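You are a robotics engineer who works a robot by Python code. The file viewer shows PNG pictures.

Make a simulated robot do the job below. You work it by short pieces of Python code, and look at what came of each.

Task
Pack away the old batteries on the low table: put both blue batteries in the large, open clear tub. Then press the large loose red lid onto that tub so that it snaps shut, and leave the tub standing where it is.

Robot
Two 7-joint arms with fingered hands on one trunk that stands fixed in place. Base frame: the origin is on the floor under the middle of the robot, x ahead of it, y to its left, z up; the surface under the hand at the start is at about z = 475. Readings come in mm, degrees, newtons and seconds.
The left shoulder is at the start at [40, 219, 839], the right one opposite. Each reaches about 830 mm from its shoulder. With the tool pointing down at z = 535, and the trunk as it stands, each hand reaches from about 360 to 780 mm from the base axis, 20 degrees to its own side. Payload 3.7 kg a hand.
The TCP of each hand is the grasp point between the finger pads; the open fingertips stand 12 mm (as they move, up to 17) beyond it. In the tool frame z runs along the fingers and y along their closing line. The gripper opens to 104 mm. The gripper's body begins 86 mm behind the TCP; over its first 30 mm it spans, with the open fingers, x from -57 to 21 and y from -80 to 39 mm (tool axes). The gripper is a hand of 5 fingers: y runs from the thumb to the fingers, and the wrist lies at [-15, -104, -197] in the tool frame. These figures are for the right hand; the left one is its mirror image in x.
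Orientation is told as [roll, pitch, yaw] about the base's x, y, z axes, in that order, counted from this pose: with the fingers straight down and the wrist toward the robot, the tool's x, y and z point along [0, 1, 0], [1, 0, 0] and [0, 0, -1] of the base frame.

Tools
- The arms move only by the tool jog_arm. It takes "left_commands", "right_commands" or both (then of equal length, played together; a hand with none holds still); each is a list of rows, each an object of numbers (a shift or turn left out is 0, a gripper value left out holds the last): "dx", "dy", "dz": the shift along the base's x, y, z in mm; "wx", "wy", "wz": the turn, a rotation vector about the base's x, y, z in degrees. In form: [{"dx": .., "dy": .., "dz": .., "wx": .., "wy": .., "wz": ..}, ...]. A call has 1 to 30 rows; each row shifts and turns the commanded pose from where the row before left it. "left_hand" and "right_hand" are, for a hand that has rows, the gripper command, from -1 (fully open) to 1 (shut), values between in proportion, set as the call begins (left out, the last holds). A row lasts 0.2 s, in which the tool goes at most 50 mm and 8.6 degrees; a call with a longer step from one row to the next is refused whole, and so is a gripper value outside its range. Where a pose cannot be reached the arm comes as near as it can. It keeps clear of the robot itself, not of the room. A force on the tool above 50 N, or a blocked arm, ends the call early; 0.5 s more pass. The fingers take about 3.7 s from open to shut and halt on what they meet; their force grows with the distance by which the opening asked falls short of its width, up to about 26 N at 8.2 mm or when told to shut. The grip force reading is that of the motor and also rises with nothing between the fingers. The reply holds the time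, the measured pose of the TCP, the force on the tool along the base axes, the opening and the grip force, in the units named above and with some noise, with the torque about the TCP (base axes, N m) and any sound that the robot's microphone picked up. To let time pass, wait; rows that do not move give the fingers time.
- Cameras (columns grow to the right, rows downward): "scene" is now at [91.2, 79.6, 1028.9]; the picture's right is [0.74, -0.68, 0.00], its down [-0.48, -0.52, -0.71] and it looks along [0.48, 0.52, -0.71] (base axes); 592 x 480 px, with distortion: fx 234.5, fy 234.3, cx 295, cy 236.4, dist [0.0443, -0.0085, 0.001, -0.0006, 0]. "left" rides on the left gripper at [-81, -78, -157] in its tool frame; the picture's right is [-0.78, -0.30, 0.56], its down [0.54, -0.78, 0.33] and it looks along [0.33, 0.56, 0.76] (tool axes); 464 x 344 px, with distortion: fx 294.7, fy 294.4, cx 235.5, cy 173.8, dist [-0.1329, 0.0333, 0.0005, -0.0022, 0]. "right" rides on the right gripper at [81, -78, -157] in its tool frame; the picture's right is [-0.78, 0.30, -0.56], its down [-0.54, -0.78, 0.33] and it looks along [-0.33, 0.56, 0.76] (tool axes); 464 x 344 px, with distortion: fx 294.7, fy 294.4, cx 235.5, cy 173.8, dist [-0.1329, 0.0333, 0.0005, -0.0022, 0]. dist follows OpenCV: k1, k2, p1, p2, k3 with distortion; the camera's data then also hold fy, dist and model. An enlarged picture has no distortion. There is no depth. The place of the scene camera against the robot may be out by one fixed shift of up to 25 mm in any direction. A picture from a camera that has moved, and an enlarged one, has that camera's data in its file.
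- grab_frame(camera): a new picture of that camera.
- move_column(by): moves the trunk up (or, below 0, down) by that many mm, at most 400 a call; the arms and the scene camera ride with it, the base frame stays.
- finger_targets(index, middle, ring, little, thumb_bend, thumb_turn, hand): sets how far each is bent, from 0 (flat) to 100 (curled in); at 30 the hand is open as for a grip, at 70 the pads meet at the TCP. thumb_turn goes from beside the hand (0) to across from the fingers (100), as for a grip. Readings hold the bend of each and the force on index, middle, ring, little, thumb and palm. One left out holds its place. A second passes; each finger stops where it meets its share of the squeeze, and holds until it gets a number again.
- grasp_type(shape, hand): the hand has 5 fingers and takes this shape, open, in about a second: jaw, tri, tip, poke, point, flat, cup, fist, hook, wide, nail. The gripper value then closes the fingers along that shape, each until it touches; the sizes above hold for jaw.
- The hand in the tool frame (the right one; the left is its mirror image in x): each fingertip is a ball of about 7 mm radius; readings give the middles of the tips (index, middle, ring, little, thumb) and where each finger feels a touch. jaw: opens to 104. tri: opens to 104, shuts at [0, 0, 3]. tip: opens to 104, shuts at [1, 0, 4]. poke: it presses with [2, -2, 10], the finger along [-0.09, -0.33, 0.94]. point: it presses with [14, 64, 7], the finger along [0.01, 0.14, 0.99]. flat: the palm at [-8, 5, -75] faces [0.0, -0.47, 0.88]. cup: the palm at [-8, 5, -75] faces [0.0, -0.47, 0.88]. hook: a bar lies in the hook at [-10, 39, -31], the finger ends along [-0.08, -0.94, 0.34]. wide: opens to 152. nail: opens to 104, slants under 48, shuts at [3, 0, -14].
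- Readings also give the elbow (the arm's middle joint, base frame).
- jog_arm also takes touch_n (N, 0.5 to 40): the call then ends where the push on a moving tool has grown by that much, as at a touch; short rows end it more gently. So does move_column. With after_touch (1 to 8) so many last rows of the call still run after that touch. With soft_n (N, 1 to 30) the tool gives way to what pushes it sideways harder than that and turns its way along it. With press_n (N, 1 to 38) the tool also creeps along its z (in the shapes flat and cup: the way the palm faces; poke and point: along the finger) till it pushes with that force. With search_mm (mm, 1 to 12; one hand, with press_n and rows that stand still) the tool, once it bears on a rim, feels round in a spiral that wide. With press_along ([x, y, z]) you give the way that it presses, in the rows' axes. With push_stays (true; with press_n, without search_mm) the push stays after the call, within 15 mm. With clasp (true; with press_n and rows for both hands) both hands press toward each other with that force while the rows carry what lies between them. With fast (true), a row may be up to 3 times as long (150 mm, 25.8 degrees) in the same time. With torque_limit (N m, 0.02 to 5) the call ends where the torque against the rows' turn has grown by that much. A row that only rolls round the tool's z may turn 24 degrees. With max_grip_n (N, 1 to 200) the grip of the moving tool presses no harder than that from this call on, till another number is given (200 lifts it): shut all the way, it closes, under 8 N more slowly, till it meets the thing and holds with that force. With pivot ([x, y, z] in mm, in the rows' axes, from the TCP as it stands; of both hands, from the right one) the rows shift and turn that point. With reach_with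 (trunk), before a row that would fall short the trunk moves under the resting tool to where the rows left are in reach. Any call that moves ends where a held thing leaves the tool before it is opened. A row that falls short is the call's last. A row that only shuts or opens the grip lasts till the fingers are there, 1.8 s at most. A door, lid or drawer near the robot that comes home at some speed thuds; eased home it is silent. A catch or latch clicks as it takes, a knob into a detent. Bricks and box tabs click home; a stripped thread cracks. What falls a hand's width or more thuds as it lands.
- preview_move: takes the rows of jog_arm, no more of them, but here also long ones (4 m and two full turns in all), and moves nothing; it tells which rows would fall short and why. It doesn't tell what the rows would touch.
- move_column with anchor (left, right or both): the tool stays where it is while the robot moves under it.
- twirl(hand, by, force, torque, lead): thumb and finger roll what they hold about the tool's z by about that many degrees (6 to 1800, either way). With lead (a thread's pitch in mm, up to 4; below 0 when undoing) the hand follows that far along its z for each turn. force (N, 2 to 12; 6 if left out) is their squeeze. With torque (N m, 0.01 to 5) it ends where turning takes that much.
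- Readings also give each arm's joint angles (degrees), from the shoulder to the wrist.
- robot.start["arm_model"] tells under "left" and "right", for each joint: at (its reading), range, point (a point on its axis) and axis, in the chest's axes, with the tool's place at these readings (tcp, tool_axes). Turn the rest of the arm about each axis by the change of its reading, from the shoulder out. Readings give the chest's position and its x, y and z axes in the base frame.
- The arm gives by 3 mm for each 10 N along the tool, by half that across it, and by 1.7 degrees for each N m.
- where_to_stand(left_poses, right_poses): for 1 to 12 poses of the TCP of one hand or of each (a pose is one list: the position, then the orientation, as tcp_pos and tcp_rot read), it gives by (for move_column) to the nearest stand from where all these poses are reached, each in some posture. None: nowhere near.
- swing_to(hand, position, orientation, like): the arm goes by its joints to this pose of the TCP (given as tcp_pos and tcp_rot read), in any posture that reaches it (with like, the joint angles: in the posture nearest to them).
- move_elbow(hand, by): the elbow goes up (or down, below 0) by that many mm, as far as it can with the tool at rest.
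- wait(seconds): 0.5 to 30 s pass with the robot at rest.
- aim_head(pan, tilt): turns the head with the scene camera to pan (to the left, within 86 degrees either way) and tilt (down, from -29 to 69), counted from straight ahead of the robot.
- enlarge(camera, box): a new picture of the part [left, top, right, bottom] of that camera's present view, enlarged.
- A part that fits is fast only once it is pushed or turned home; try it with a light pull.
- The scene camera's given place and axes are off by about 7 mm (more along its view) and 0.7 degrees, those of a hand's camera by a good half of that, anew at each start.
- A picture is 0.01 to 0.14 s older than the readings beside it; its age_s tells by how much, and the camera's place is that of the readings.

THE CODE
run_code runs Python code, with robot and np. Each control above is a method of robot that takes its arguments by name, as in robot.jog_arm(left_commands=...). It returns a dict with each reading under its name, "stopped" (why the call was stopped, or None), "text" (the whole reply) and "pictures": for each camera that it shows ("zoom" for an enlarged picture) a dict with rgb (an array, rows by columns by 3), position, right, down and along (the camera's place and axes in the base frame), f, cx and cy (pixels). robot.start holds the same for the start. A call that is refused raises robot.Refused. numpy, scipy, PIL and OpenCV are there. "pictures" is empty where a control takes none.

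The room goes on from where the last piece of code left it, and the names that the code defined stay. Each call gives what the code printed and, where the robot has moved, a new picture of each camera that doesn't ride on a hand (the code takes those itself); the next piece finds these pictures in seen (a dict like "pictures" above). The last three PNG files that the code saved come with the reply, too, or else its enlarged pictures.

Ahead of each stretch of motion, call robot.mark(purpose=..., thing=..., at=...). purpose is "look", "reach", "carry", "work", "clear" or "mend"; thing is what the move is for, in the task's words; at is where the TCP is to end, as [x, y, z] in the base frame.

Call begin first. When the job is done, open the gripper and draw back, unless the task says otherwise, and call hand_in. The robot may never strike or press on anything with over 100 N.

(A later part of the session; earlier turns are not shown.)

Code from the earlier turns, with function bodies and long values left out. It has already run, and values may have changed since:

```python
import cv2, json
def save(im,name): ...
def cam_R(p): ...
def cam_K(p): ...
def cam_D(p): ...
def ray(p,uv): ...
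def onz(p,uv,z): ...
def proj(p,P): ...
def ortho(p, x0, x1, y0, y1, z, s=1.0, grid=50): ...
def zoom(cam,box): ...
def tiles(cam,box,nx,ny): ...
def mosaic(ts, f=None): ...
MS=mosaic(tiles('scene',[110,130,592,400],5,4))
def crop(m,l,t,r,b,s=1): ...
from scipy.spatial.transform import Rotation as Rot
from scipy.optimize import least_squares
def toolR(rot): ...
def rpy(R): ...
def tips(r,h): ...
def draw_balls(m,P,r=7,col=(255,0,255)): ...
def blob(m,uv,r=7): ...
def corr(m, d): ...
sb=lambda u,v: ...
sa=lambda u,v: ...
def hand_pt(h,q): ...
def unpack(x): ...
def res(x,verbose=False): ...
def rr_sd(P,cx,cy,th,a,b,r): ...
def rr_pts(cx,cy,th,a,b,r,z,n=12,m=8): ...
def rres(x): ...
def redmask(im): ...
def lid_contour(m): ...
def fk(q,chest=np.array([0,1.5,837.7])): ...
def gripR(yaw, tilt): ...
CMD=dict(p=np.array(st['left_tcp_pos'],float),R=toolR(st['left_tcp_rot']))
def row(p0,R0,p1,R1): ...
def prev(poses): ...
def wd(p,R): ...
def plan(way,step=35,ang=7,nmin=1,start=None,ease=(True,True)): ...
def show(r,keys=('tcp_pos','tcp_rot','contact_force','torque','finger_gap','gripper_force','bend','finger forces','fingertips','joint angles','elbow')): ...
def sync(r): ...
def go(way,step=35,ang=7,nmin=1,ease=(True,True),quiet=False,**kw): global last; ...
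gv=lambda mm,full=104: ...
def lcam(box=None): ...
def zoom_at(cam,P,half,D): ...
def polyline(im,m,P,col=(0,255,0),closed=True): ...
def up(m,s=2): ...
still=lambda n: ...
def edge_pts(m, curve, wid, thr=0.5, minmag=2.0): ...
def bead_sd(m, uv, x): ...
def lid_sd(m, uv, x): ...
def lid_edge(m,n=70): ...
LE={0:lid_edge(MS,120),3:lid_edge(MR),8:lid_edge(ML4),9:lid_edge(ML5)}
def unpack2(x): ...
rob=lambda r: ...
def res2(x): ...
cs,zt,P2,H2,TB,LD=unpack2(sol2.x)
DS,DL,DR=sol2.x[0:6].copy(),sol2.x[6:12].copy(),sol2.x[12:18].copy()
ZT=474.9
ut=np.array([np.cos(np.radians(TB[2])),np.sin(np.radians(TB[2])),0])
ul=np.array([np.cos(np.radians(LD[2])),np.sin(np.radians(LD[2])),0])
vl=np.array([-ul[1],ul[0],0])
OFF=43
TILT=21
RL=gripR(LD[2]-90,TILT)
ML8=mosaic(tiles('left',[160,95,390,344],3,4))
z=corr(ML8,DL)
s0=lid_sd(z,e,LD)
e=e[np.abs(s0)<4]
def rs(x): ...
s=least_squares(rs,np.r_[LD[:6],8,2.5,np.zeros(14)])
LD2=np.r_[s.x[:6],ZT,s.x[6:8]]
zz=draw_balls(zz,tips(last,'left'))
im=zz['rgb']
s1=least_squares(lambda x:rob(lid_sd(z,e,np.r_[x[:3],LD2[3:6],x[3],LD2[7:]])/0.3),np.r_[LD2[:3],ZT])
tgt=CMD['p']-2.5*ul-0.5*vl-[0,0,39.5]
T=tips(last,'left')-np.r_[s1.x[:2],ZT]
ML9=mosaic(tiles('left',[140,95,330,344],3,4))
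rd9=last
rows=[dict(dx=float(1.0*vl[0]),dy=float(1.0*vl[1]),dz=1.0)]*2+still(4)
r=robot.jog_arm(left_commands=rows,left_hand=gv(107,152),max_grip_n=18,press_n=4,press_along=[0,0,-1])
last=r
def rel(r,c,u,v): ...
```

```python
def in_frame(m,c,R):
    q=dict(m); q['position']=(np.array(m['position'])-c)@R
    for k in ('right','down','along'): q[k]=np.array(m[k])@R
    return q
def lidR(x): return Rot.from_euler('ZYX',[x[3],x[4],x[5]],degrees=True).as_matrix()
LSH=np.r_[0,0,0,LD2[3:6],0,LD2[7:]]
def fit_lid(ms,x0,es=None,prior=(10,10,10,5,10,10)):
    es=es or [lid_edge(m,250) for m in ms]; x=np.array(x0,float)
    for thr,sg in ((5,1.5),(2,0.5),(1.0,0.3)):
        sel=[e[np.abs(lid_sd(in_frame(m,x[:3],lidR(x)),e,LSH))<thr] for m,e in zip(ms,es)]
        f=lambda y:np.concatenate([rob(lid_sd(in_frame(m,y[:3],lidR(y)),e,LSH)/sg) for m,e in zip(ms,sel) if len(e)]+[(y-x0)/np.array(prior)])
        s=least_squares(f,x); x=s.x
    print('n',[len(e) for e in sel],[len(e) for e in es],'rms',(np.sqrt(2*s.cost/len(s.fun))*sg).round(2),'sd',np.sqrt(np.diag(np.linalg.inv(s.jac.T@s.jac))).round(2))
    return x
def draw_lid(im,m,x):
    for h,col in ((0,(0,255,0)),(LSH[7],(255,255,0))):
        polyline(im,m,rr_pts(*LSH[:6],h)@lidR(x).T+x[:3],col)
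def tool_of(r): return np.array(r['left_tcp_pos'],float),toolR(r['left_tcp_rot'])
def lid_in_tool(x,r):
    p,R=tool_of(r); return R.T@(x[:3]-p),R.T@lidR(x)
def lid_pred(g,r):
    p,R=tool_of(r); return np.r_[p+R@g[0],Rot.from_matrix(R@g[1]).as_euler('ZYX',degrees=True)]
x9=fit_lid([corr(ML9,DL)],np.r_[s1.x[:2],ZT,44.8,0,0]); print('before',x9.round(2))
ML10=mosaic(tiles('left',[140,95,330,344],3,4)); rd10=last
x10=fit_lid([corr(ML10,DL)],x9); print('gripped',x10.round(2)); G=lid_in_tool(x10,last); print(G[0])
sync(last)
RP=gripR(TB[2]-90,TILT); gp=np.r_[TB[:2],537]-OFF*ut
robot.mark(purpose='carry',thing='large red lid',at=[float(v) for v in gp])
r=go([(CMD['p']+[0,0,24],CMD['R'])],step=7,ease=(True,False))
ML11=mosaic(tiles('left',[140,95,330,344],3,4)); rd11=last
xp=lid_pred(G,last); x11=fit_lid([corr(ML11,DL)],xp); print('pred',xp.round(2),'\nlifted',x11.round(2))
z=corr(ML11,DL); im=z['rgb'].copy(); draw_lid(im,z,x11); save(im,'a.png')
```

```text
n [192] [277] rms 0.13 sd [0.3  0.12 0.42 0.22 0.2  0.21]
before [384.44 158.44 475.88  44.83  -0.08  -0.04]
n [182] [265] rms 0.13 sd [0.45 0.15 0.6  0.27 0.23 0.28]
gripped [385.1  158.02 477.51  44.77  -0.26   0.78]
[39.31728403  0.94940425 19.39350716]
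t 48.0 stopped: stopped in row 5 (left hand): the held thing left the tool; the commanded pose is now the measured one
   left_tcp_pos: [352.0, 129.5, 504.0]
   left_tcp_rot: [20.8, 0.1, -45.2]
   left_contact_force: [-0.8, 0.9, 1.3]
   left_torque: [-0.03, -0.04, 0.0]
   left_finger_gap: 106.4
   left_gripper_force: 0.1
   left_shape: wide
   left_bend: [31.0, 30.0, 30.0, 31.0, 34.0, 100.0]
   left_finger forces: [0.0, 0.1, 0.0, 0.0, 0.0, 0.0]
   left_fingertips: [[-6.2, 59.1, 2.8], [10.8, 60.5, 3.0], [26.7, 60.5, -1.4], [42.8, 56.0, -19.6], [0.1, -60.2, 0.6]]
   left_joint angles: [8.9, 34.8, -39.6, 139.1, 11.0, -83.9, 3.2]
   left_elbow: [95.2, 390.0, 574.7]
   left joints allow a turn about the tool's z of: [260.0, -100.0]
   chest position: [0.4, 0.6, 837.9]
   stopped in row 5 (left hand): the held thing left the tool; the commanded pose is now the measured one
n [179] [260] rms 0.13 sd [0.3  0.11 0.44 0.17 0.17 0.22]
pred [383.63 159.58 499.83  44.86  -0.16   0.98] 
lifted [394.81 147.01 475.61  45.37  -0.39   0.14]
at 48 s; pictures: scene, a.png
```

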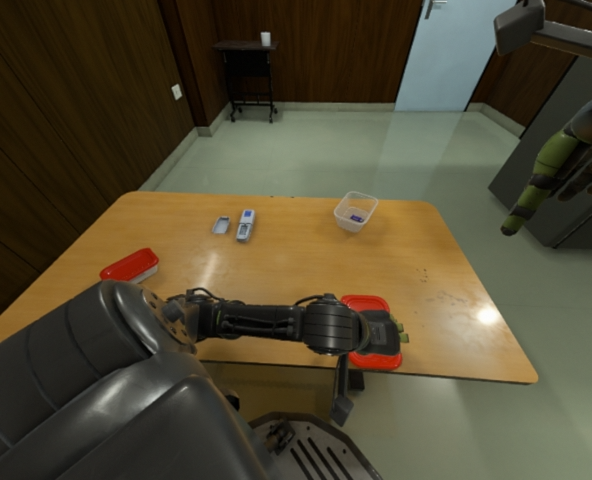

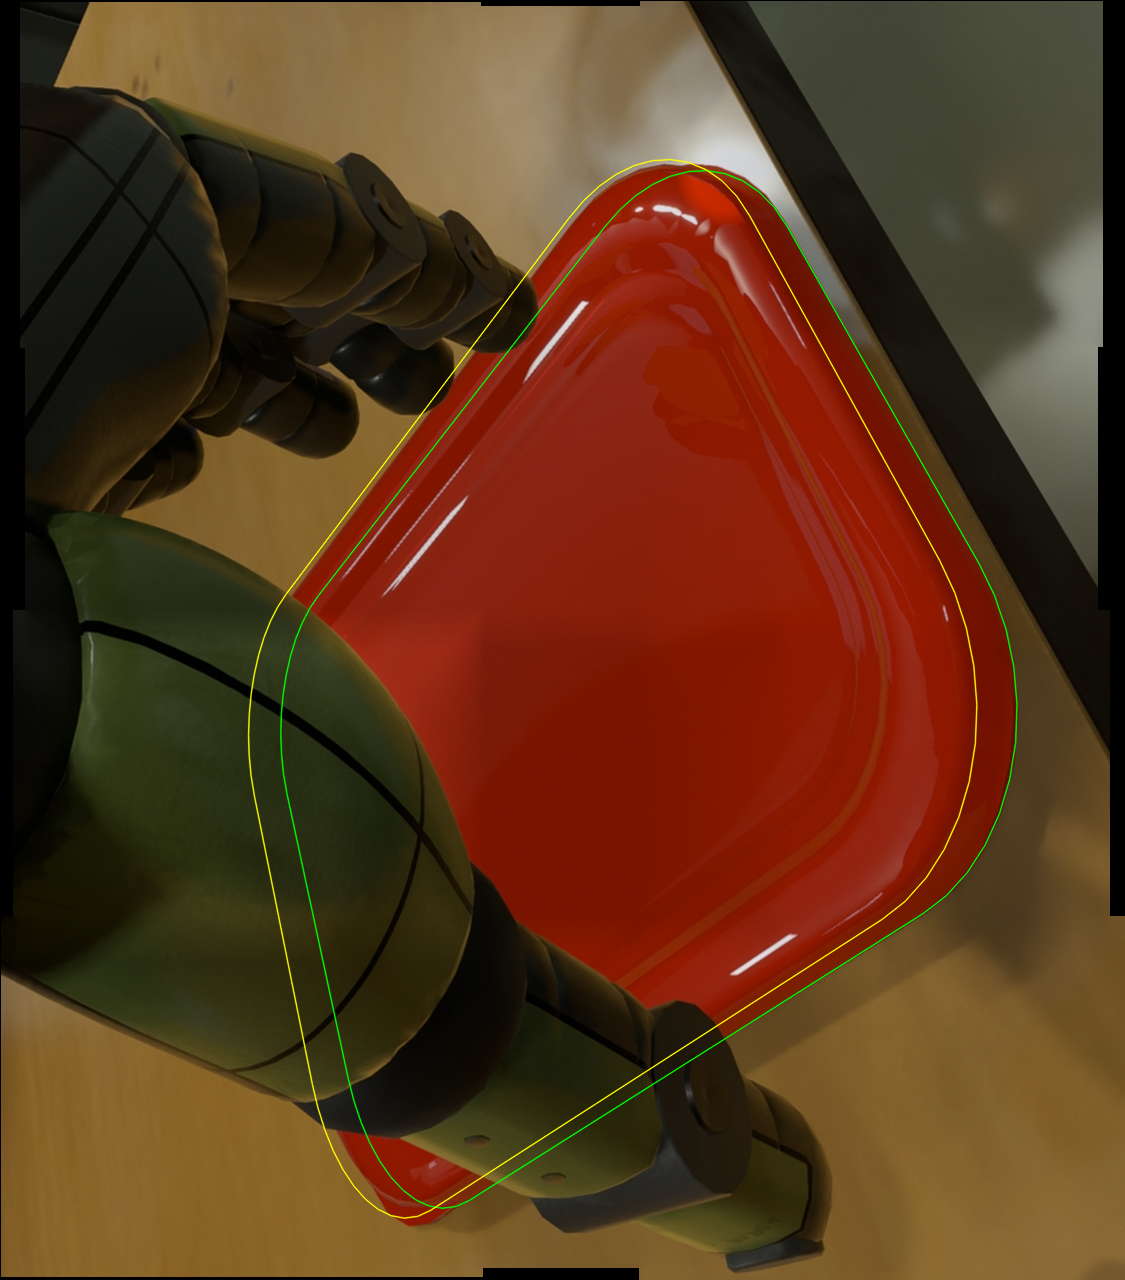

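```python
ims=[]
for m,rd,x in ((ML9,rd9,x9),(ML10,rd10,x10),(ML11,rd11,x11)):
    z=draw_balls(corr(m,DL),tips(rd,'left')); im=z['rgb']
    im[:]=np.clip(255*(im/255.)**0.6,0,255).astype(np.uint8)
    draw_lid(im,z,x)
    p,R=tool_of(rd)
    for q in rd.get('left_touch') or []:
        if q: cv2.circle(im,tuple(np.round(proj(z,p+R@np.array(q))[0]).astype(int)),3,(0,255,255),-1)
    ims.append(np.vstack([crop(z,240,110,600,480,1.6)['rgb'],crop(z,600,950,960,1280,1.6)['rgb'][:520]]))
save(np.hstack(ims),'a.png')
```

```text
at 48 s; pictures: a.png
```

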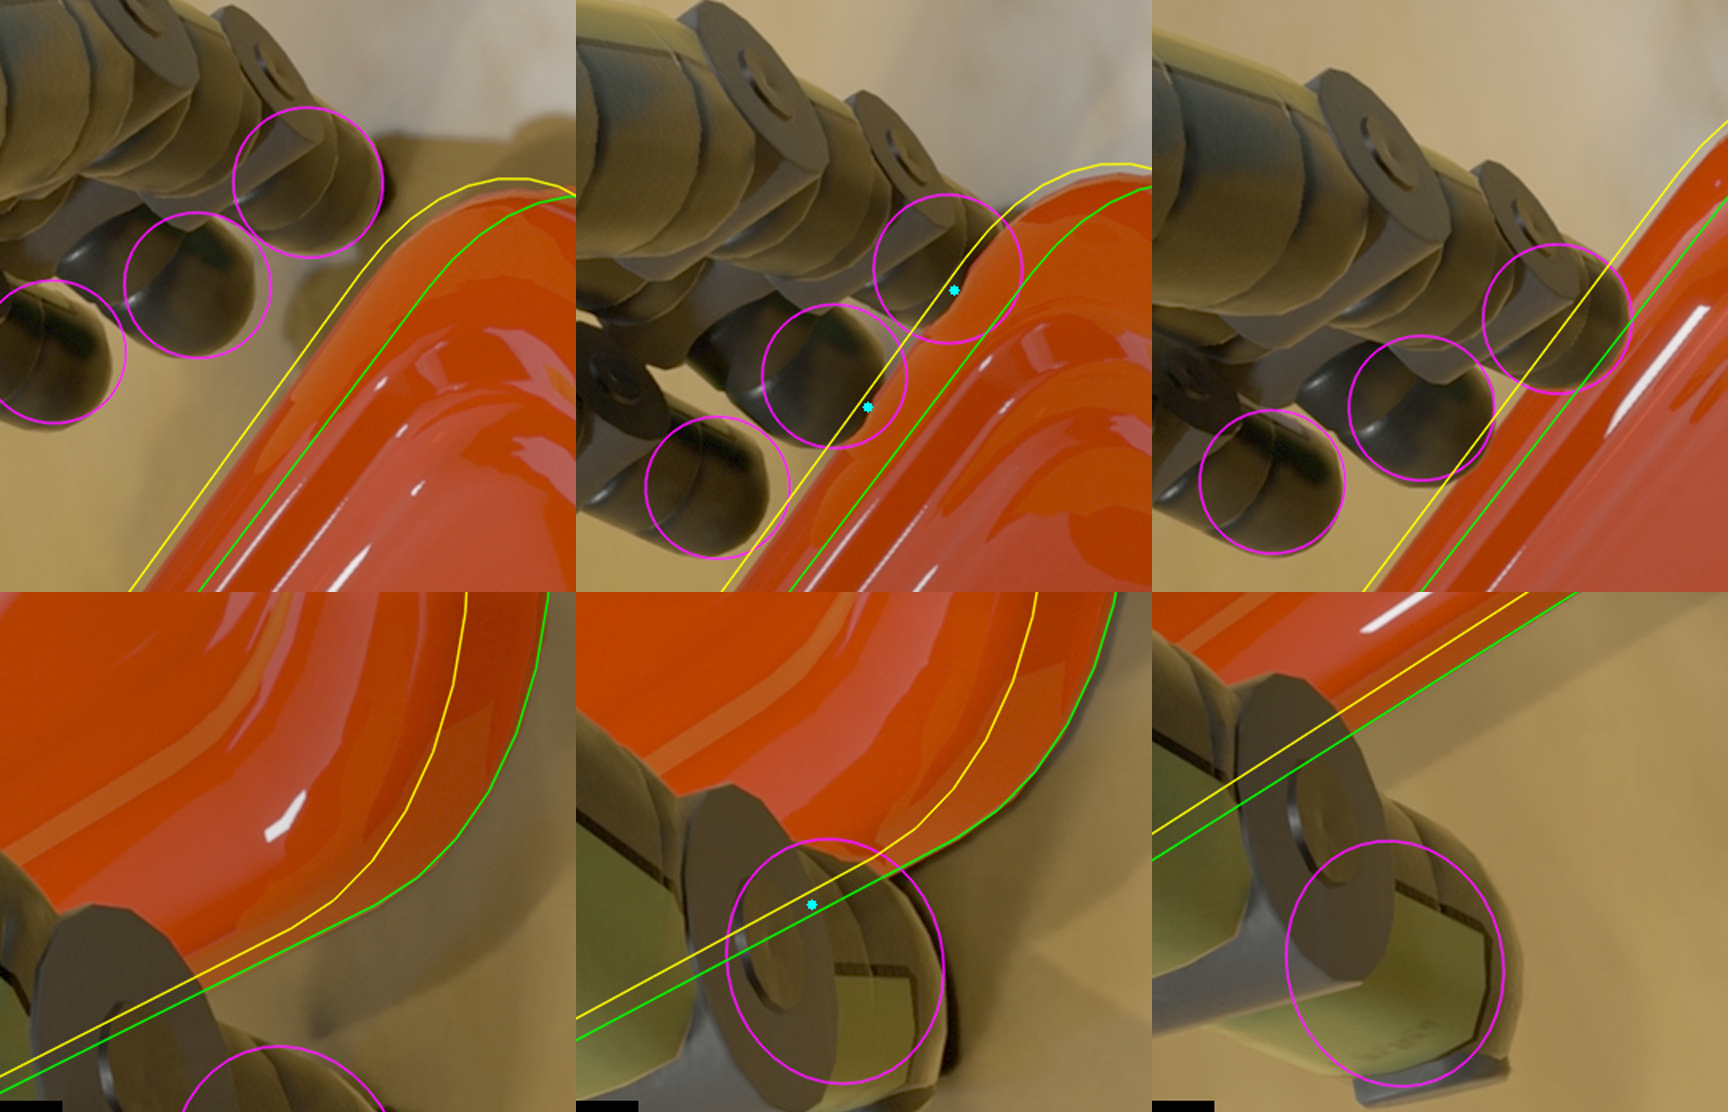

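```python
th_t=np.array([-0.5,-72.5,-6.0]); ix_t=np.array([-5.8,52.5,5.3])
def gripR2(yaw,tilt):
    from scipy.optimize import brentq
    f=lambda a: gripR(yaw,tilt)@Rot.from_rotvec([a,0,0],degrees=True).as_matrix()
    a=brentq(lambda a:(f(a)@(th_t-ix_t))[2]-0.5,-20,20)
    return f(a),a
def grip_pose(c,yaw,tilt,off,zth):
    u=np.array([np.cos(np.radians(yaw)),np.sin(np.radians(yaw)),0]); v=np.array([-u[1],u[0],0])
    R,a=gripR2(yaw-90,tilt)
    return np.r_[c[:2],zth]-off*u+(58.3+7.5+1.5)*v-R@th_t,R,u,v
TILT=22; OFF=46
gl,RL,ul,vl=grip_pose(x11,x11[3],TILT,OFF,ZT+8.3)
gp,RP,_,_=grip_pose(TB,TB[2],TILT,OFF,532+8)
print(gripR2(-45,TILT)[1],wd(gl,RL),wd(gp,RP),gl,rpy(RL))
cl=np.r_[x11[:2],ZT]
for q in (th_t,ix_t):
    T=gl+RL@q-cl; print(np.round([T@ul,T@vl,T[2]],1))
sync(last)
pv=prev([(gl,RL),(gl+[0,0,80],RL),(gp+[0,0,30],RP),(gp,RP)]); print(pv['text'])
if 'every row' in pv['text']:
    robot.mark(purpose='mend',thing='large red lid',at=[float(v) for v in gl])
    r=go([(gl+[0,0,11],RL)],step=8,nmin=5,left_hand=gv(131,152),max_grip_n=12)
    M=mosaic(tiles('left',[140,95,340,344],3,4))
    x12=fit_lid([corr(M,DL)],x11); print(x12.round(2))
    rel(last,np.r_[x12[:2],ZT],ul,vl)
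    save(up(lcam())['rgb'],'a.png')
```

```text
-5.896871025280569 273.3998439683958 600.3825677027362 [366.30343041 110.39295566 484.75978575] [ 22.10578599  -5.46612424 -46.84184187]
[-46.   67.3   8.3]
[-51.5 -58.2   7.8]
every row is in reach
left fingertips at the last pose, as now bent (base frame): [[655.0, 337.0, 544.0], [670.0, 341.0, 550.0], [683.0, 345.0, 559.0], [689.0, 353.0, 582.0], [631.0, 454.0, 536.0]]
t 49.4 stopped: None
   left_tcp_pos: [365.9, 109.1, 498.0]
   left_tcp_rot: [22.0, -5.2, -46.8]
   left_contact_force: [-0.4, 0.6, -0.8]
   left_torque: [0.01, 0.03, -0.01]
   left_finger_gap: 132.6
   left_gripper_force: 0.0
   left_shape: wide
   left_bend: [23.0, 22.0, 21.0, 13.0, 0.0, 100.0]
   left_finger forces: [0.1, 0.0, 0.0, 0.0, 0.0, 0.1]
   left_fingertips: [[-6.4, 71.9, -6.3], [11.4, 73.2, -4.9], [27.6, 72.8, -8.4], [43.6, 69.0, -29.6], [0.4, -73.5, -6.8]]
   left_joint angles: [6.9, 33.7, -41.2, 136.1, 6.3, -74.8, 3.1]
   left_elbow: [87.8, 385.4, 575.4]
   left joints allow a turn about the tool's z of: [270.0, -80.0]
   chest position: [0.3, 0.5, 837.9]
n [192] [275] rms 0.12 sd [0.32 0.12 0.43 0.2  0.19 0.21]
[396.63 148.22 476.38  45.16  -0.26   0.07]
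[[-60.4 -76.5  33. ]
 [-43.4 -78.   38.5]
 [-29.7 -77.3  47.8]
 [-22.6 -71.4  73. ]
 [-48.8  68.2  22.9]]
at 49 s; pictures: scene, a.png
```

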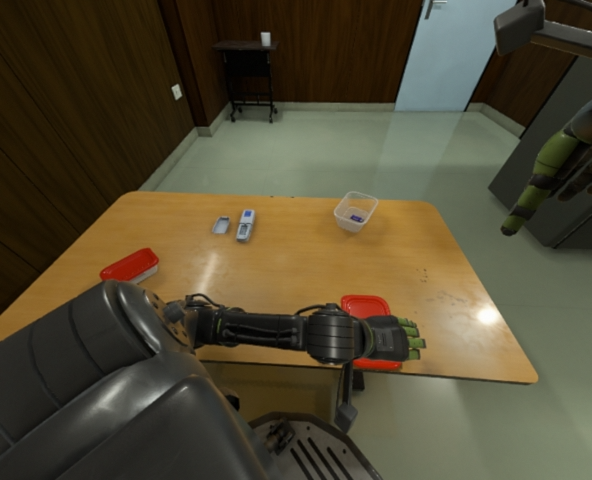

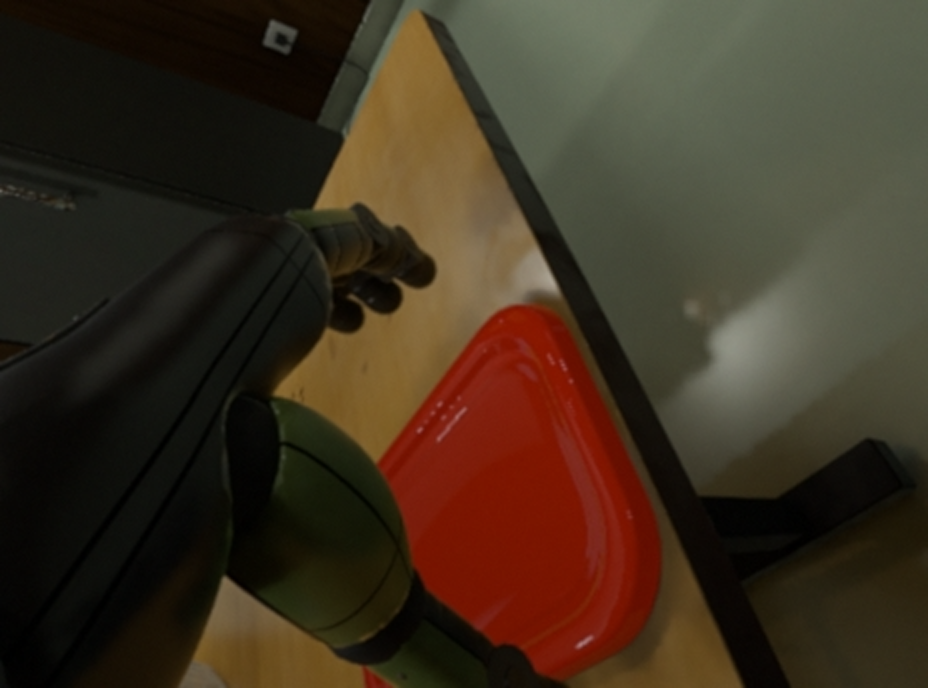

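```python
sync(last); cl=np.r_[x12[:2],ZT]
r=go([(CMD['p']+3*ul-[0,0,12.5],RL)],step=7,quiet=True); print(r['stopped'],r['left_contact_force'],r['left_finger forces']); rel(last,cl,ul,vl)
r=robot.jog_arm(left_commands=still(4),press_n=2,press_along=[0,0,-1]); last=r; show(r); rel(last,cl,ul,vl)
p,R=tool_of(last); T=p+R@ix_t-cl; print('index will be',np.round([T@ul,T@vl,T[2]],1))
```

```text
None [0.2, 0.1, 0.0] [0.0, 0.0, 0.1, 0.0, 0.3, 0.0]
[[-55.7 -75.3  18.5]
 [-38.8 -76.7  23.9]
 [-25.  -75.9  33.2]
 [-17.9 -69.9  58.3]
 [-44.1  69.3   7. ]]
touch -
touch -
touch -
touch -
touch [-45.4  68.6  -0.6]
t 51.7 stopped: None
   left_tcp_pos: [368.6, 112.3, 481.5]
   left_tcp_rot: [22.0, -5.5, -46.7]
   left_contact_force: [0.0, 0.8, 3.0]
   left_mean force: [-0.05, 0.02, 1.2]
   left_torque: [0.14, 0.13, 0.03]
   left_finger_gap: 131.7
   left_gripper_force: 0.1
   left_shape: wide
   left_bend: [23.0, 22.0, 21.0, 13.0, 0.0, 100.0]
   left_finger forces: [0.1, 0.1, 0.1, 0.0, 2.5, 0.0]
   left_fingertips: [[-6.4, 71.9, -6.3], [11.4, 73.2, -4.9], [27.6, 72.8, -8.4], [43.6, 69.0, -29.6], [0.9, -72.6, -6.2]]
   left_touch: [-, -, -, -, [-2.4, -73.7, -0.3]]
   left_joint angles: [5.1, 34.6, -41.1, 134.2, 5.2, -70.9, 3.3]
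   left_elbow: [78.4, 392.3, 571.8]
   left joints allow a turn about the tool's z of: [270.0, -80.0]
   chest position: [0.1, 0.5, 837.9]
[[-56.1 -76.2  16.9]
 [-39.1 -77.6  22.4]
 [-25.4 -76.8  31.6]
 [-18.3 -70.8  56.8]
 [-44.1  67.6   5.7]]
touch -
touch -
touch -
touch -
touch [-44.9  68.1  -1.1]
index will be [-50.6 -58.1   4.6]
at 52 s; pictures: scene
```

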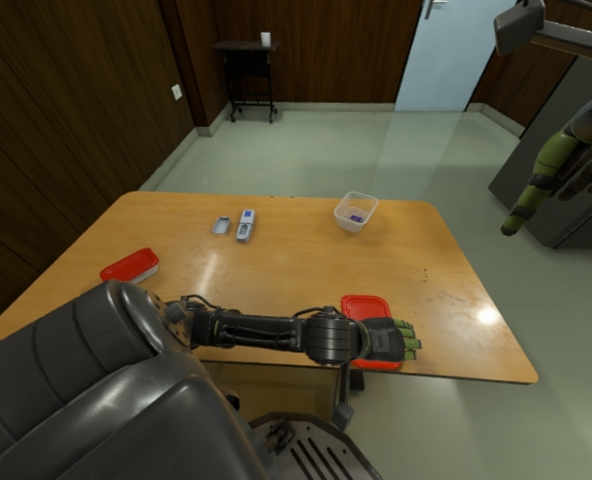

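```python
r=robot.jog_arm(left_commands=[dict(dz=1.8)]); last=r; print(r['left_contact_force'],r['left_finger forces']); rel(last,cl,ul,vl)
r=robot.finger_targets(index=40,hand='left'); last=r; show(r); rel(last,cl,ul,vl)
ML13=mosaic(tiles('left',[140,95,340,344],3,4)); rd13=last
x13=fit_lid([corr(ML13,DL)],x12); print(x13.round(2))
z=draw_balls(corr(ML13,DL),tips(last,'left')); im=z['rgb']; im[:]=np.clip(255*(im/255.)**0.7,0,255).astype(np.uint8); save(im,'a.png')
```

```text
[0.2, 0.4, 1.7] [0.0, 0.1, 0.0, 0.0, 1.6, 0.0]
[[-55.4 -74.5  18. ]
 [-38.4 -75.8  23.5]
 [-24.7 -75.   32.7]
 [-17.6 -69.   57.9]
 [-44.   70.    6.6]]
touch -
touch -
touch -
touch -
touch [-44.1  69.6  -0.2]
t 53.5 stopped: None
   left_tcp_pos: [367.7, 114.0, 482.9]
   left_tcp_rot: [22.0, -5.5, -46.8]
   left_contact_force: [-0.4, 0.4, 2.4]
   left_mean force: [-0.27, 0.35, 2.11]
   left_torque: [0.08, 0.06, -0.05]
   left_finger_gap: 114.5
   left_gripper_force: 1.6
   left_shape: fingers
   left_bend: [34.0, 22.0, 21.0, 13.0, 0.0, 100.0]
   left_finger forces: [1.0, 0.0, 0.0, 0.1, 2.5, 0.1]
   left_fingertips: [[-5.9, 57.4, 1.3], [11.4, 73.2, -4.9], [27.6, 72.8, -8.4], [43.6, 69.0, -29.6], [0.2, -72.3, -5.8]]
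   left_touch: [[-7.2, 50.5, 3.5], -, -, -, [-1.0, -70.6, -0.8]]
   left_joint angles: [5.2, 34.8, -41.0, 134.4, 5.4, -71.0, 3.3]
   left_elbow: [78.4, 392.3, 571.8]
   chest position: [0.1, 0.5, 837.9]
[[-51.8 -60.7  10.1]
 [-38.7 -75.7  23.8]
 [-24.9 -75.   33. ]
 [-17.8 -69.   58.2]
 [-43.9  69.1   6.5]]
touch [-52.  -54.    6.9]
touch -
touch -
touch -
touch [-43.2  66.9   1.6]
n [186] [272] rms 0.13 sd [0.46 0.16 0.54 0.27 0.21 0.26]
[393.92 150.63 475.52  44.26  -0.27  -0.01]
at 53 s; pictures: scene, a.png
```

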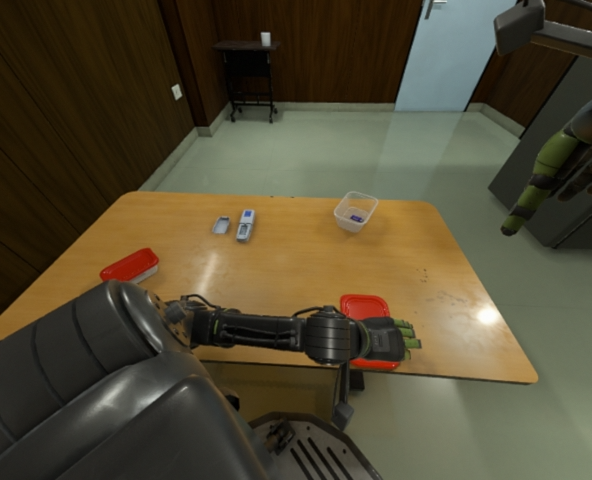

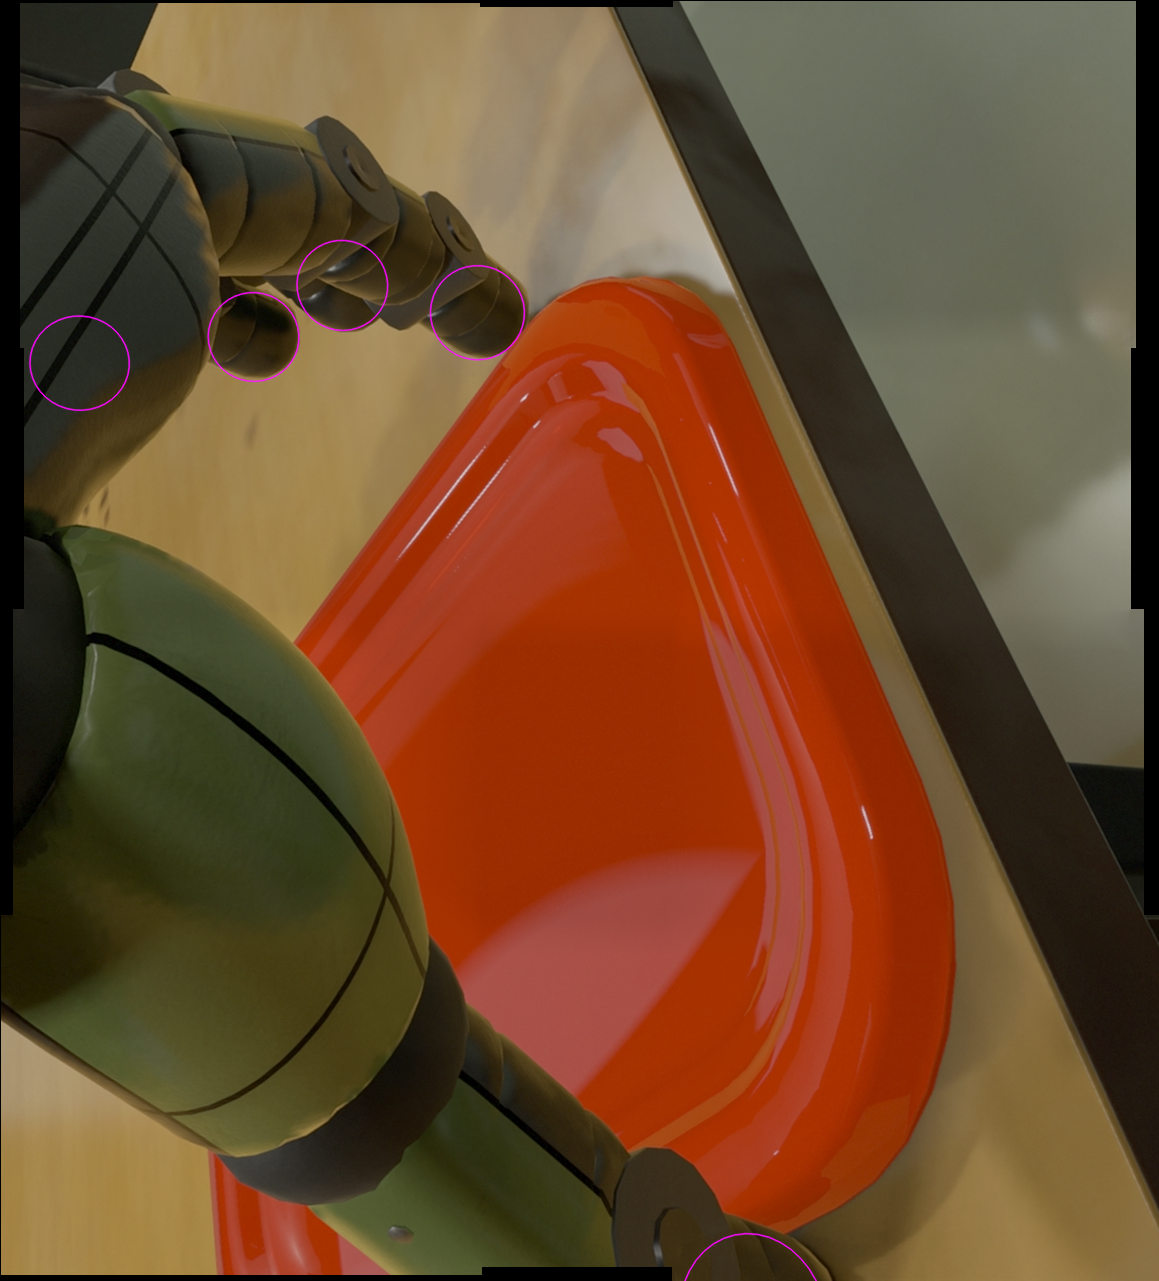

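```python
p,R=tool_of(last); piv=R@np.array([0.2,-72.3,-5.8])
w=ul*1.6
T=Rot.from_rotvec(w,degrees=True).apply(R@np.array([-5.9,57.4,1.3])-piv)+piv+p-cl; print(T@ul,T@vl,T[2])
rows=[dict(wx=float(w[0]/2),wy=float(w[1]/2))]*2
if T[2]<8:
    r=robot.jog_arm(left_commands=rows,pivot=[float(v) for v in piv]); last=r; show(r); rel(last,cl,ul,vl)
```

```text
-51.83940859811052 -60.72795526747148 6.477635516255248
t 54.4 stopped: None
   left_tcp_pos: [367.9, 112.8, 481.3]
   left_tcp_rot: [22.2, -4.2, -46.8]
   left_contact_force: [0.6, -0.3, 4.3]
   left_torque: [0.01, 0.02, -0.01]
   left_finger_gap: 113.4
   left_gripper_force: 3.1
   left_shape: fingers
   left_bend: [34.0, 22.0, 21.0, 13.0, 0.0, 100.0]
   left_finger forces: [2.5, 0.0, 0.1, 0.0, 3.7, 0.0]
   left_fingertips: [[-6.4, 56.2, 2.1], [11.4, 73.2, -4.9], [27.6, 72.8, -8.4], [43.6, 69.0, -29.6], [-1.3, -71.8, -5.7]]
   left_touch: [[-6.0, 51.2, 1.2], -, -, -, [-2.1, -67.6, -3.3]]
   left_joint angles: [6.2, 34.0, -41.6, 133.9, 5.6, -72.8, 2.8]
   left_elbow: [83.0, 385.0, 572.1]
   left joints allow a turn about the tool's z of: [260.0, -80.0]
   chest position: [0.1, 0.5, 837.9]
[[-52.7 -60.6   6.2]
 [-39.4 -77.1  20.6]
 [-25.7 -76.5  29.9]
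 [-18.7 -71.1  55.2]
 [-46.   67.6   5.9]]
touch [-52.4 -55.5   6.8]
touch -
touch -
touch -
touch [-46.   63.2   3.7]
at 54 s; pictures: scene
```

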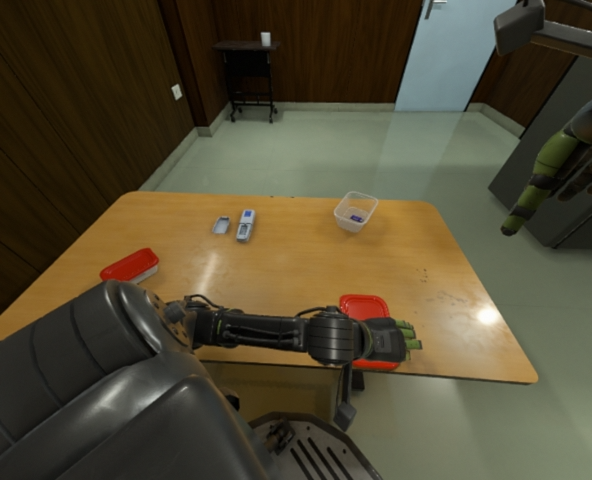

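```python
r=robot.finger_targets(index=48,hand='left'); last=r; show(r); rel(last,cl,ul,vl)
ML13=mosaic(tiles('left',[140,95,340,344],3,4)); rd13=last
x13=fit_lid([corr(ML13,DL)],x12); print(x13.round(2))
z=draw_balls(corr(ML13,DL),tips(last,'left')); im=z['rgb']; im[:]=np.clip(255*(im/255.)**0.7,0,255).astype(np.uint8); save(im,'a.png')
```

```text
t 55.3 stopped: None
   left_tcp_pos: [367.9, 112.8, 481.2]
   left_tcp_rot: [22.2, -4.2, -46.7]
   left_contact_force: [0.3, -0.4, 3.8]
   left_mean force: [-0.15, -0.11, 3.12]
   left_torque: [0.01, 0.03, 0.04]
   left_finger_gap: 112.8
   left_gripper_force: 4.8
   left_shape: fingers
   left_bend: [34.0, 22.0, 21.0, 13.0, 0.0, 100.0]
   left_finger forces: [4.6, 0.0, 0.0, 0.0, 4.6, 0.0]
   left_fingertips: [[-6.5, 55.3, 1.9], [11.4, 73.2, -4.9], [27.6, 72.8, -8.4], [43.6, 69.0, -29.6], [0.2, -71.6, -5.6]]
   left_touch: [[-7.5, 50.6, 1.0], -, -, -, [-0.9, -67.8, -5.1]]
   left_joint angles: [6.2, 34.0, -41.6, 133.9, 5.6, -72.8, 2.8]
   left_elbow: [83.0, 385.0, 572.1]
   chest position: [0.2, 0.5, 837.9]
[[-52.7 -59.7   6.1]
 [-39.3 -77.1  20.5]
 [-25.6 -76.5  29.8]
 [-18.6 -71.   55.1]
 [-44.7  67.4   6.3]]
touch [-53.8 -54.9   6.3]
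touch -
touch -
touch -
touch [-45.7  63.6   5.7]
n [186] [276] rms 0.12 sd [0.46 0.16 0.56 0.27 0.22 0.27]
[393.98 150.29 475.51  44.74  -0.14   0.05]
at 55 s; pictures: scene, a.png
```

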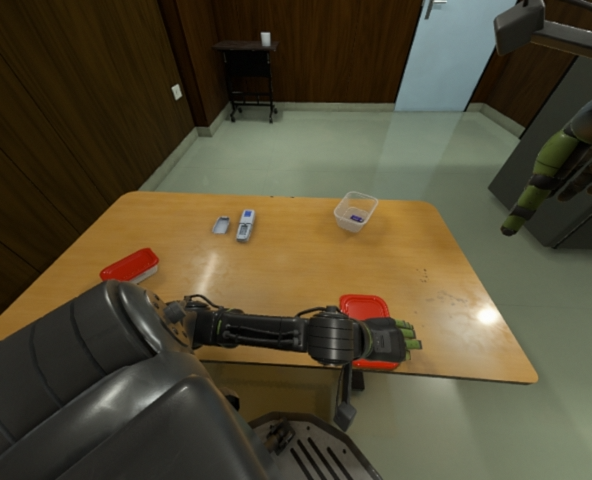

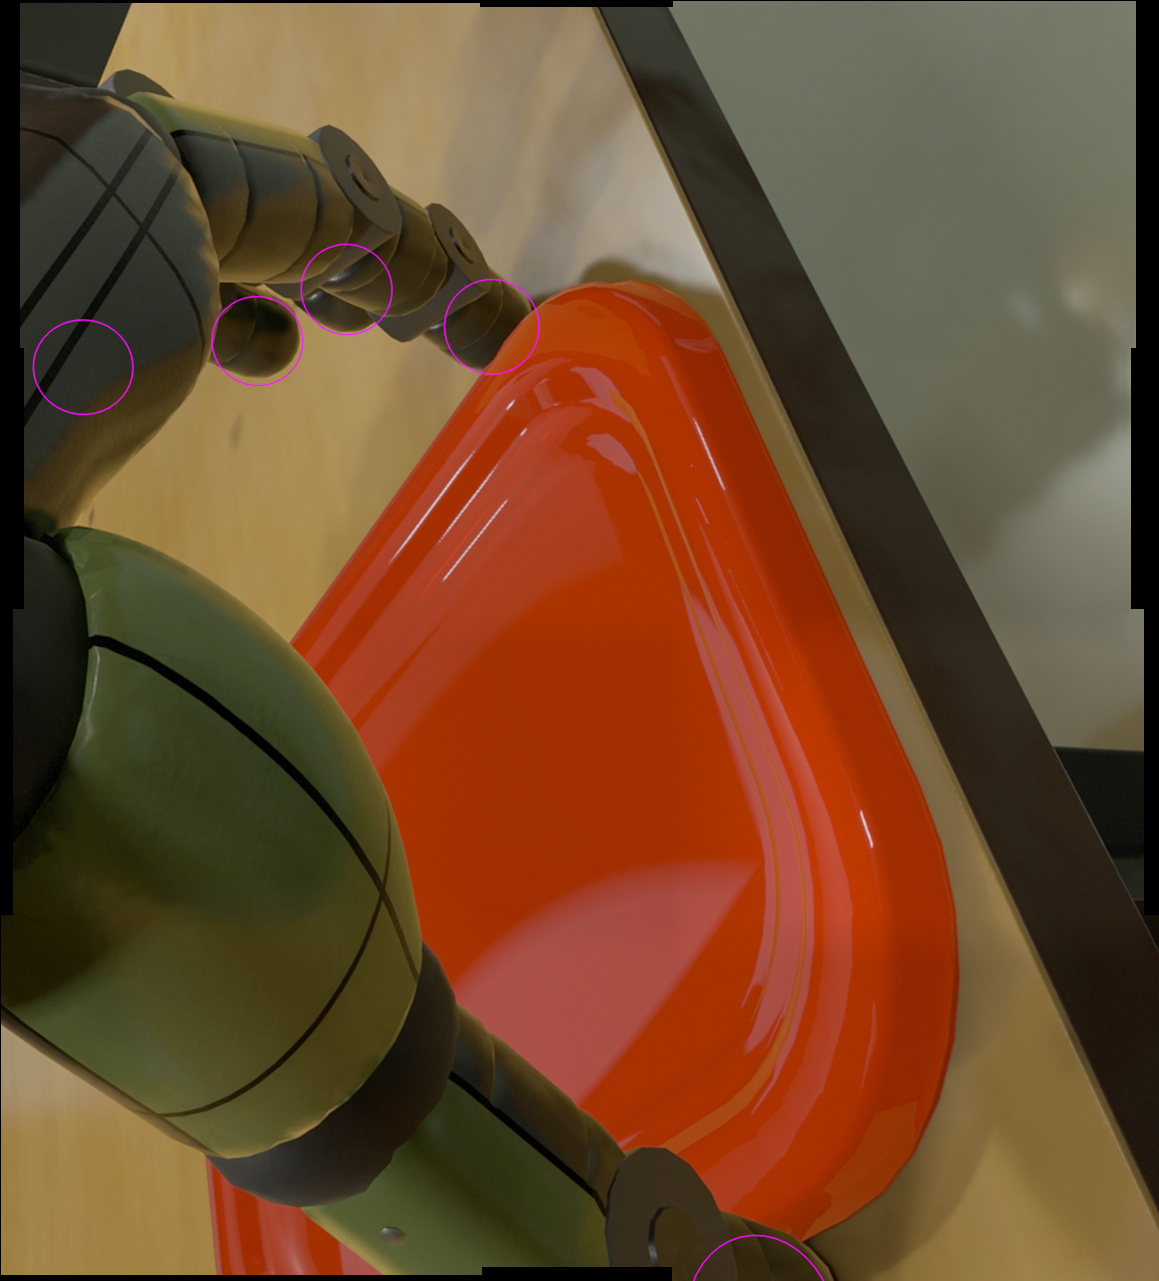

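```python
G=lid_in_tool(x13,last); sync(last)
robot.mark(purpose='carry',thing='large red lid',at=[float(v) for v in gp])
r=go([(CMD['p']+[0,0,13],CMD['R'])],step=4,ease=(True,False)); rel(last,cl,ul,vl)
def look_lid(G,box=[140,95,340,344]):
    M=mosaic(tiles('left',box,3,4)); xp=lid_pred(G,last); x=fit_lid([corr(M,DL)],xp); print('pred',xp.round(2),'\nseen',x.round(2))
    z=corr(M,DL); im=np.clip(255*(z['rgb']/255.)**0.8,0,255).astype(np.uint8); draw_lid(im,z,x); save(im,'a.png'); return M,x
ML14,x14=look_lid(G); rd14=last
```

```text
t 56.8 stopped: stopped in row 5 (left hand): the held thing left the tool; the commanded pose is now the measured one
   left_tcp_pos: [367.8, 112.6, 493.3]
   left_tcp_rot: [22.2, -4.1, -46.8]
   left_contact_force: [0.0, 0.6, 0.2]
   left_torque: [0.01, 0.01, -0.01]
   left_finger_gap: 103.9
   left_gripper_force: 0.0
   left_shape: fingers
   left_bend: [40.0, 22.0, 21.0, 13.0, 0.0, 100.0]
   left_finger forces: [0.0, 0.0, 0.0, 0.0, 0.0, 0.0]
   left_fingertips: [[-5.8, 46.8, 2.3], [11.4, 73.2, -4.9], [27.6, 72.8, -8.4], [43.6, 69.0, -29.6], [-0.6, -71.0, -6.2]]
   left_joint angles: [7.4, 33.8, -41.1, 135.6, 6.9, -75.5, 2.6]
   left_elbow: [87.4, 387.1, 572.0]
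   left joints allow a turn about the tool's z of: [270.0, -90.0]
   chest position: [0.3, 0.6, 837.9]
   stopped in row 5 (left hand): the held thing left the tool; the commanded pose is now the measured one
[[-51.9 -51.3  17.4]
 [-39.7 -77.2  32.5]
 [-25.9 -76.6  41.8]
 [-18.9 -71.2  67.1]
 [-45.8  66.8  18.8]]
n [167] [279] rms 0.12 sd [0.33 0.12 0.49 0.21 0.26 0.22]
pred [393.94 150.06 487.63  44.64  -0.14   0.15] 
seen [393.92 148.96 475.05  45.24  -0.6    0.17]
at 57 s; pictures: scene, a.png
```

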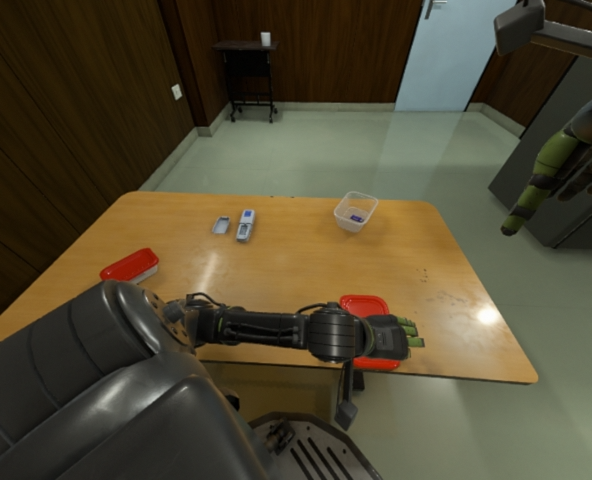

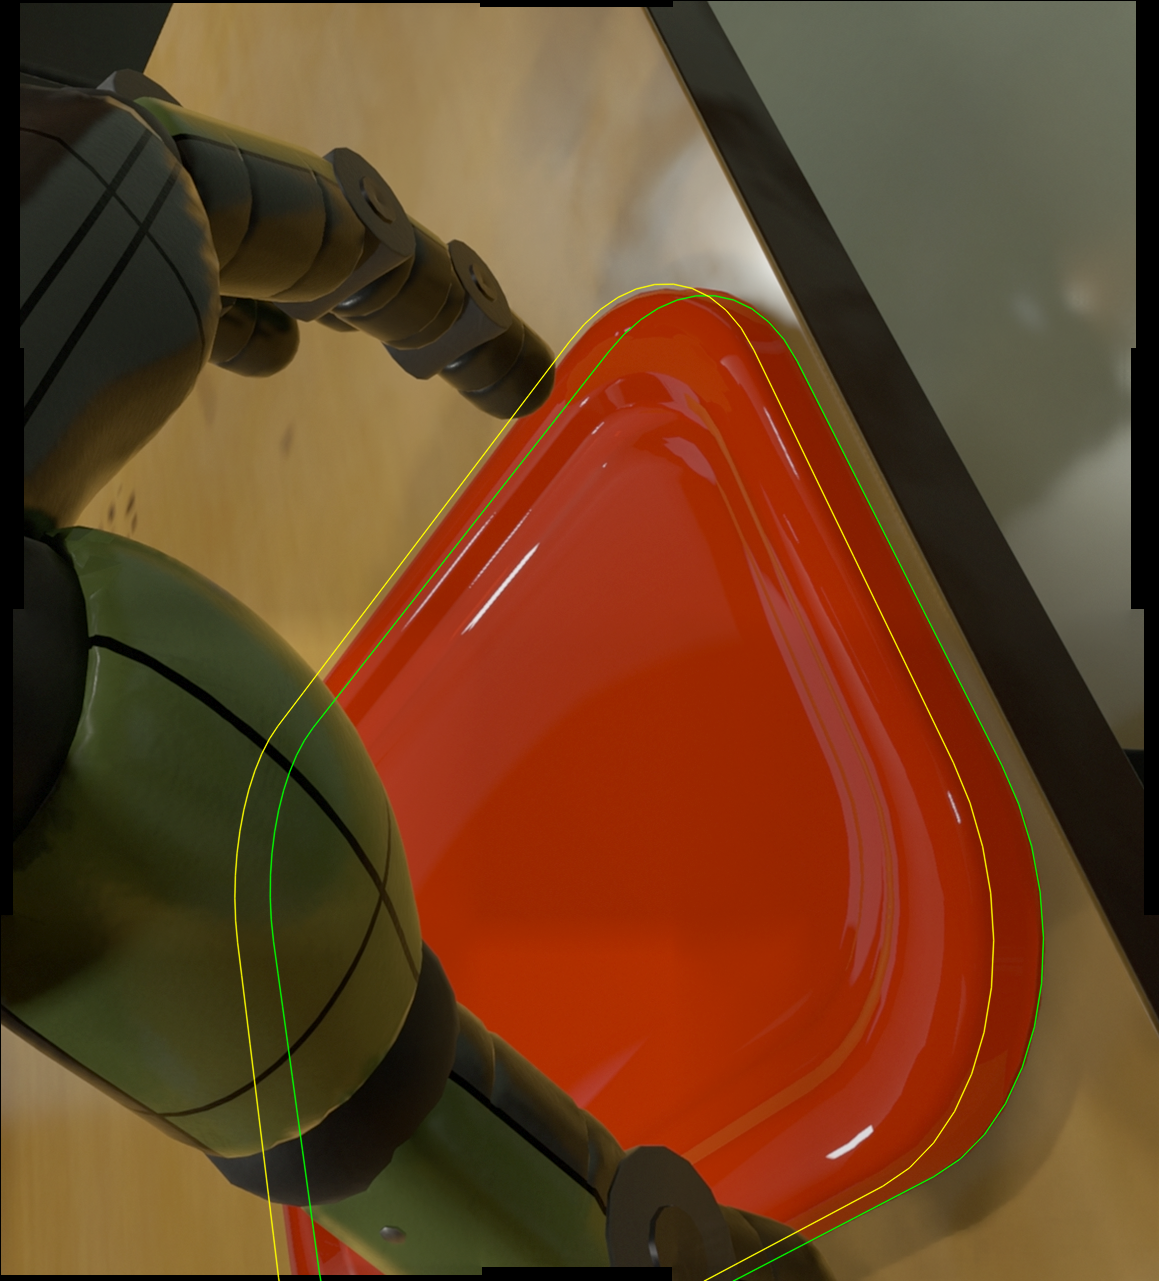

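```python
def on_toolx(m,rd,uv,x):
    p,R=tool_of(rd); q=in_frame(corr(m,DL),p,R); d=ray(q,[uv])[0]; o=q['position']; return (o+d*(x-o[0])/d[0]).round(1)
print('try2 thumb IP',on_toolx(ML13,rd13,(682,1243),-9.7),'tip',rd13['left_fingertips'][4])
print('try2 idx DIP',on_toolx(ML13,rd13,(460,243),-13.2),'PIP',on_toolx(ML13,rd13,(363,177),-15.6),rd13['left_fingertips'][0])
print('bend40 idx DIP',on_toolx(ML14,rd14,(481,282),-13.2),'PIP',on_toolx(ML14,rd14,(372,200),-15.6),rd14['left_fingertips'][0])
print('try1 thumb IP',on_toolx(ML10,rd10,(600+(770-576)/1.6,950+(965-592)/1.6),-9.7),rd10['left_fingertips'][4])
print('try1 idx DIP',on_toolx(ML10,rd10,(240+(895-576)/1.6,110+138/1.6),-13.2),'PIP',on_toolx(ML10,rd10,(240+(765-576)/1.6,110+85/1.6),-15.6),rd10['left_fingertips'][0])
print('free106 thumb IP',on_toolx(ML11,rd11,(712,1098),-9.7),rd11['left_fingertips'][4])
print('free106 idx DIP',on_toolx(ML11,rd11,(472,246),-13.2),'PIP',on_toolx(ML11,rd11,(384,205),-15.6),rd11['left_fingertips'][0])
E=onz(corr(MS,DS),[sb(0,932),sb(600,966),sb(1200,1003)],ZT); print('near edge',E.round(1))
E2=onz(corr(MS,DS),[sb(720,35),sb(1240,925)],ZT); print('right edge',E2.round(1))
E3=onz(corr(MS,DS),[sa(0,423),sa(1199,462)],ZT); print('far edge',E3.round(1))
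save(up(zoom('scene',[100,280,400,480]))['rgb'],'a.png')
save(up(robot.grab_frame(camera='right')['pictures']['right'])['rgb'],'b.png')
```

```text
try2 thumb IP [ -9.7 -65.2 -32.7] tip [0.2, -71.6, -5.6]
try2 idx DIP [-13.2  58.5 -12.7] PIP [-15.6  53.  -37.8] [-6.5, 55.3, 1.9]
bend40 idx DIP [-13.2  52.2  -9.6] PIP [-15.6  49.3 -36.5] [-5.8, 46.8, 2.3]
try1 thumb IP [ -9.7 -62.2 -26.4] [0.0, -60.6, 0.4]
try1 idx DIP [-13.2  64.1 -18.5] PIP [-15.6  52.7 -42. ] [-5.3, 64.3, -1.0]
free106 thumb IP [ -9.7 -54.8 -20.4] [0.1, -60.2, 0.6]
free106 idx DIP [-13.2  58.3 -11.5] PIP [-15.6  48.7 -36.6] [-6.2, 59.1, 2.8]
near edge [[ 244.6  177.8  474.9]
 [ 394.6   25.2  474.9]
 [ 539.3 -123.3  474.9]]
right edge [[ 945.5  230.9  474.9]
 [ 579.6 -126.1  474.9]]
far edge [[345.2 939.7 474.9]
 [912.3 364.2 474.9]]
at 57 s; pictures: a.png, b.png
```

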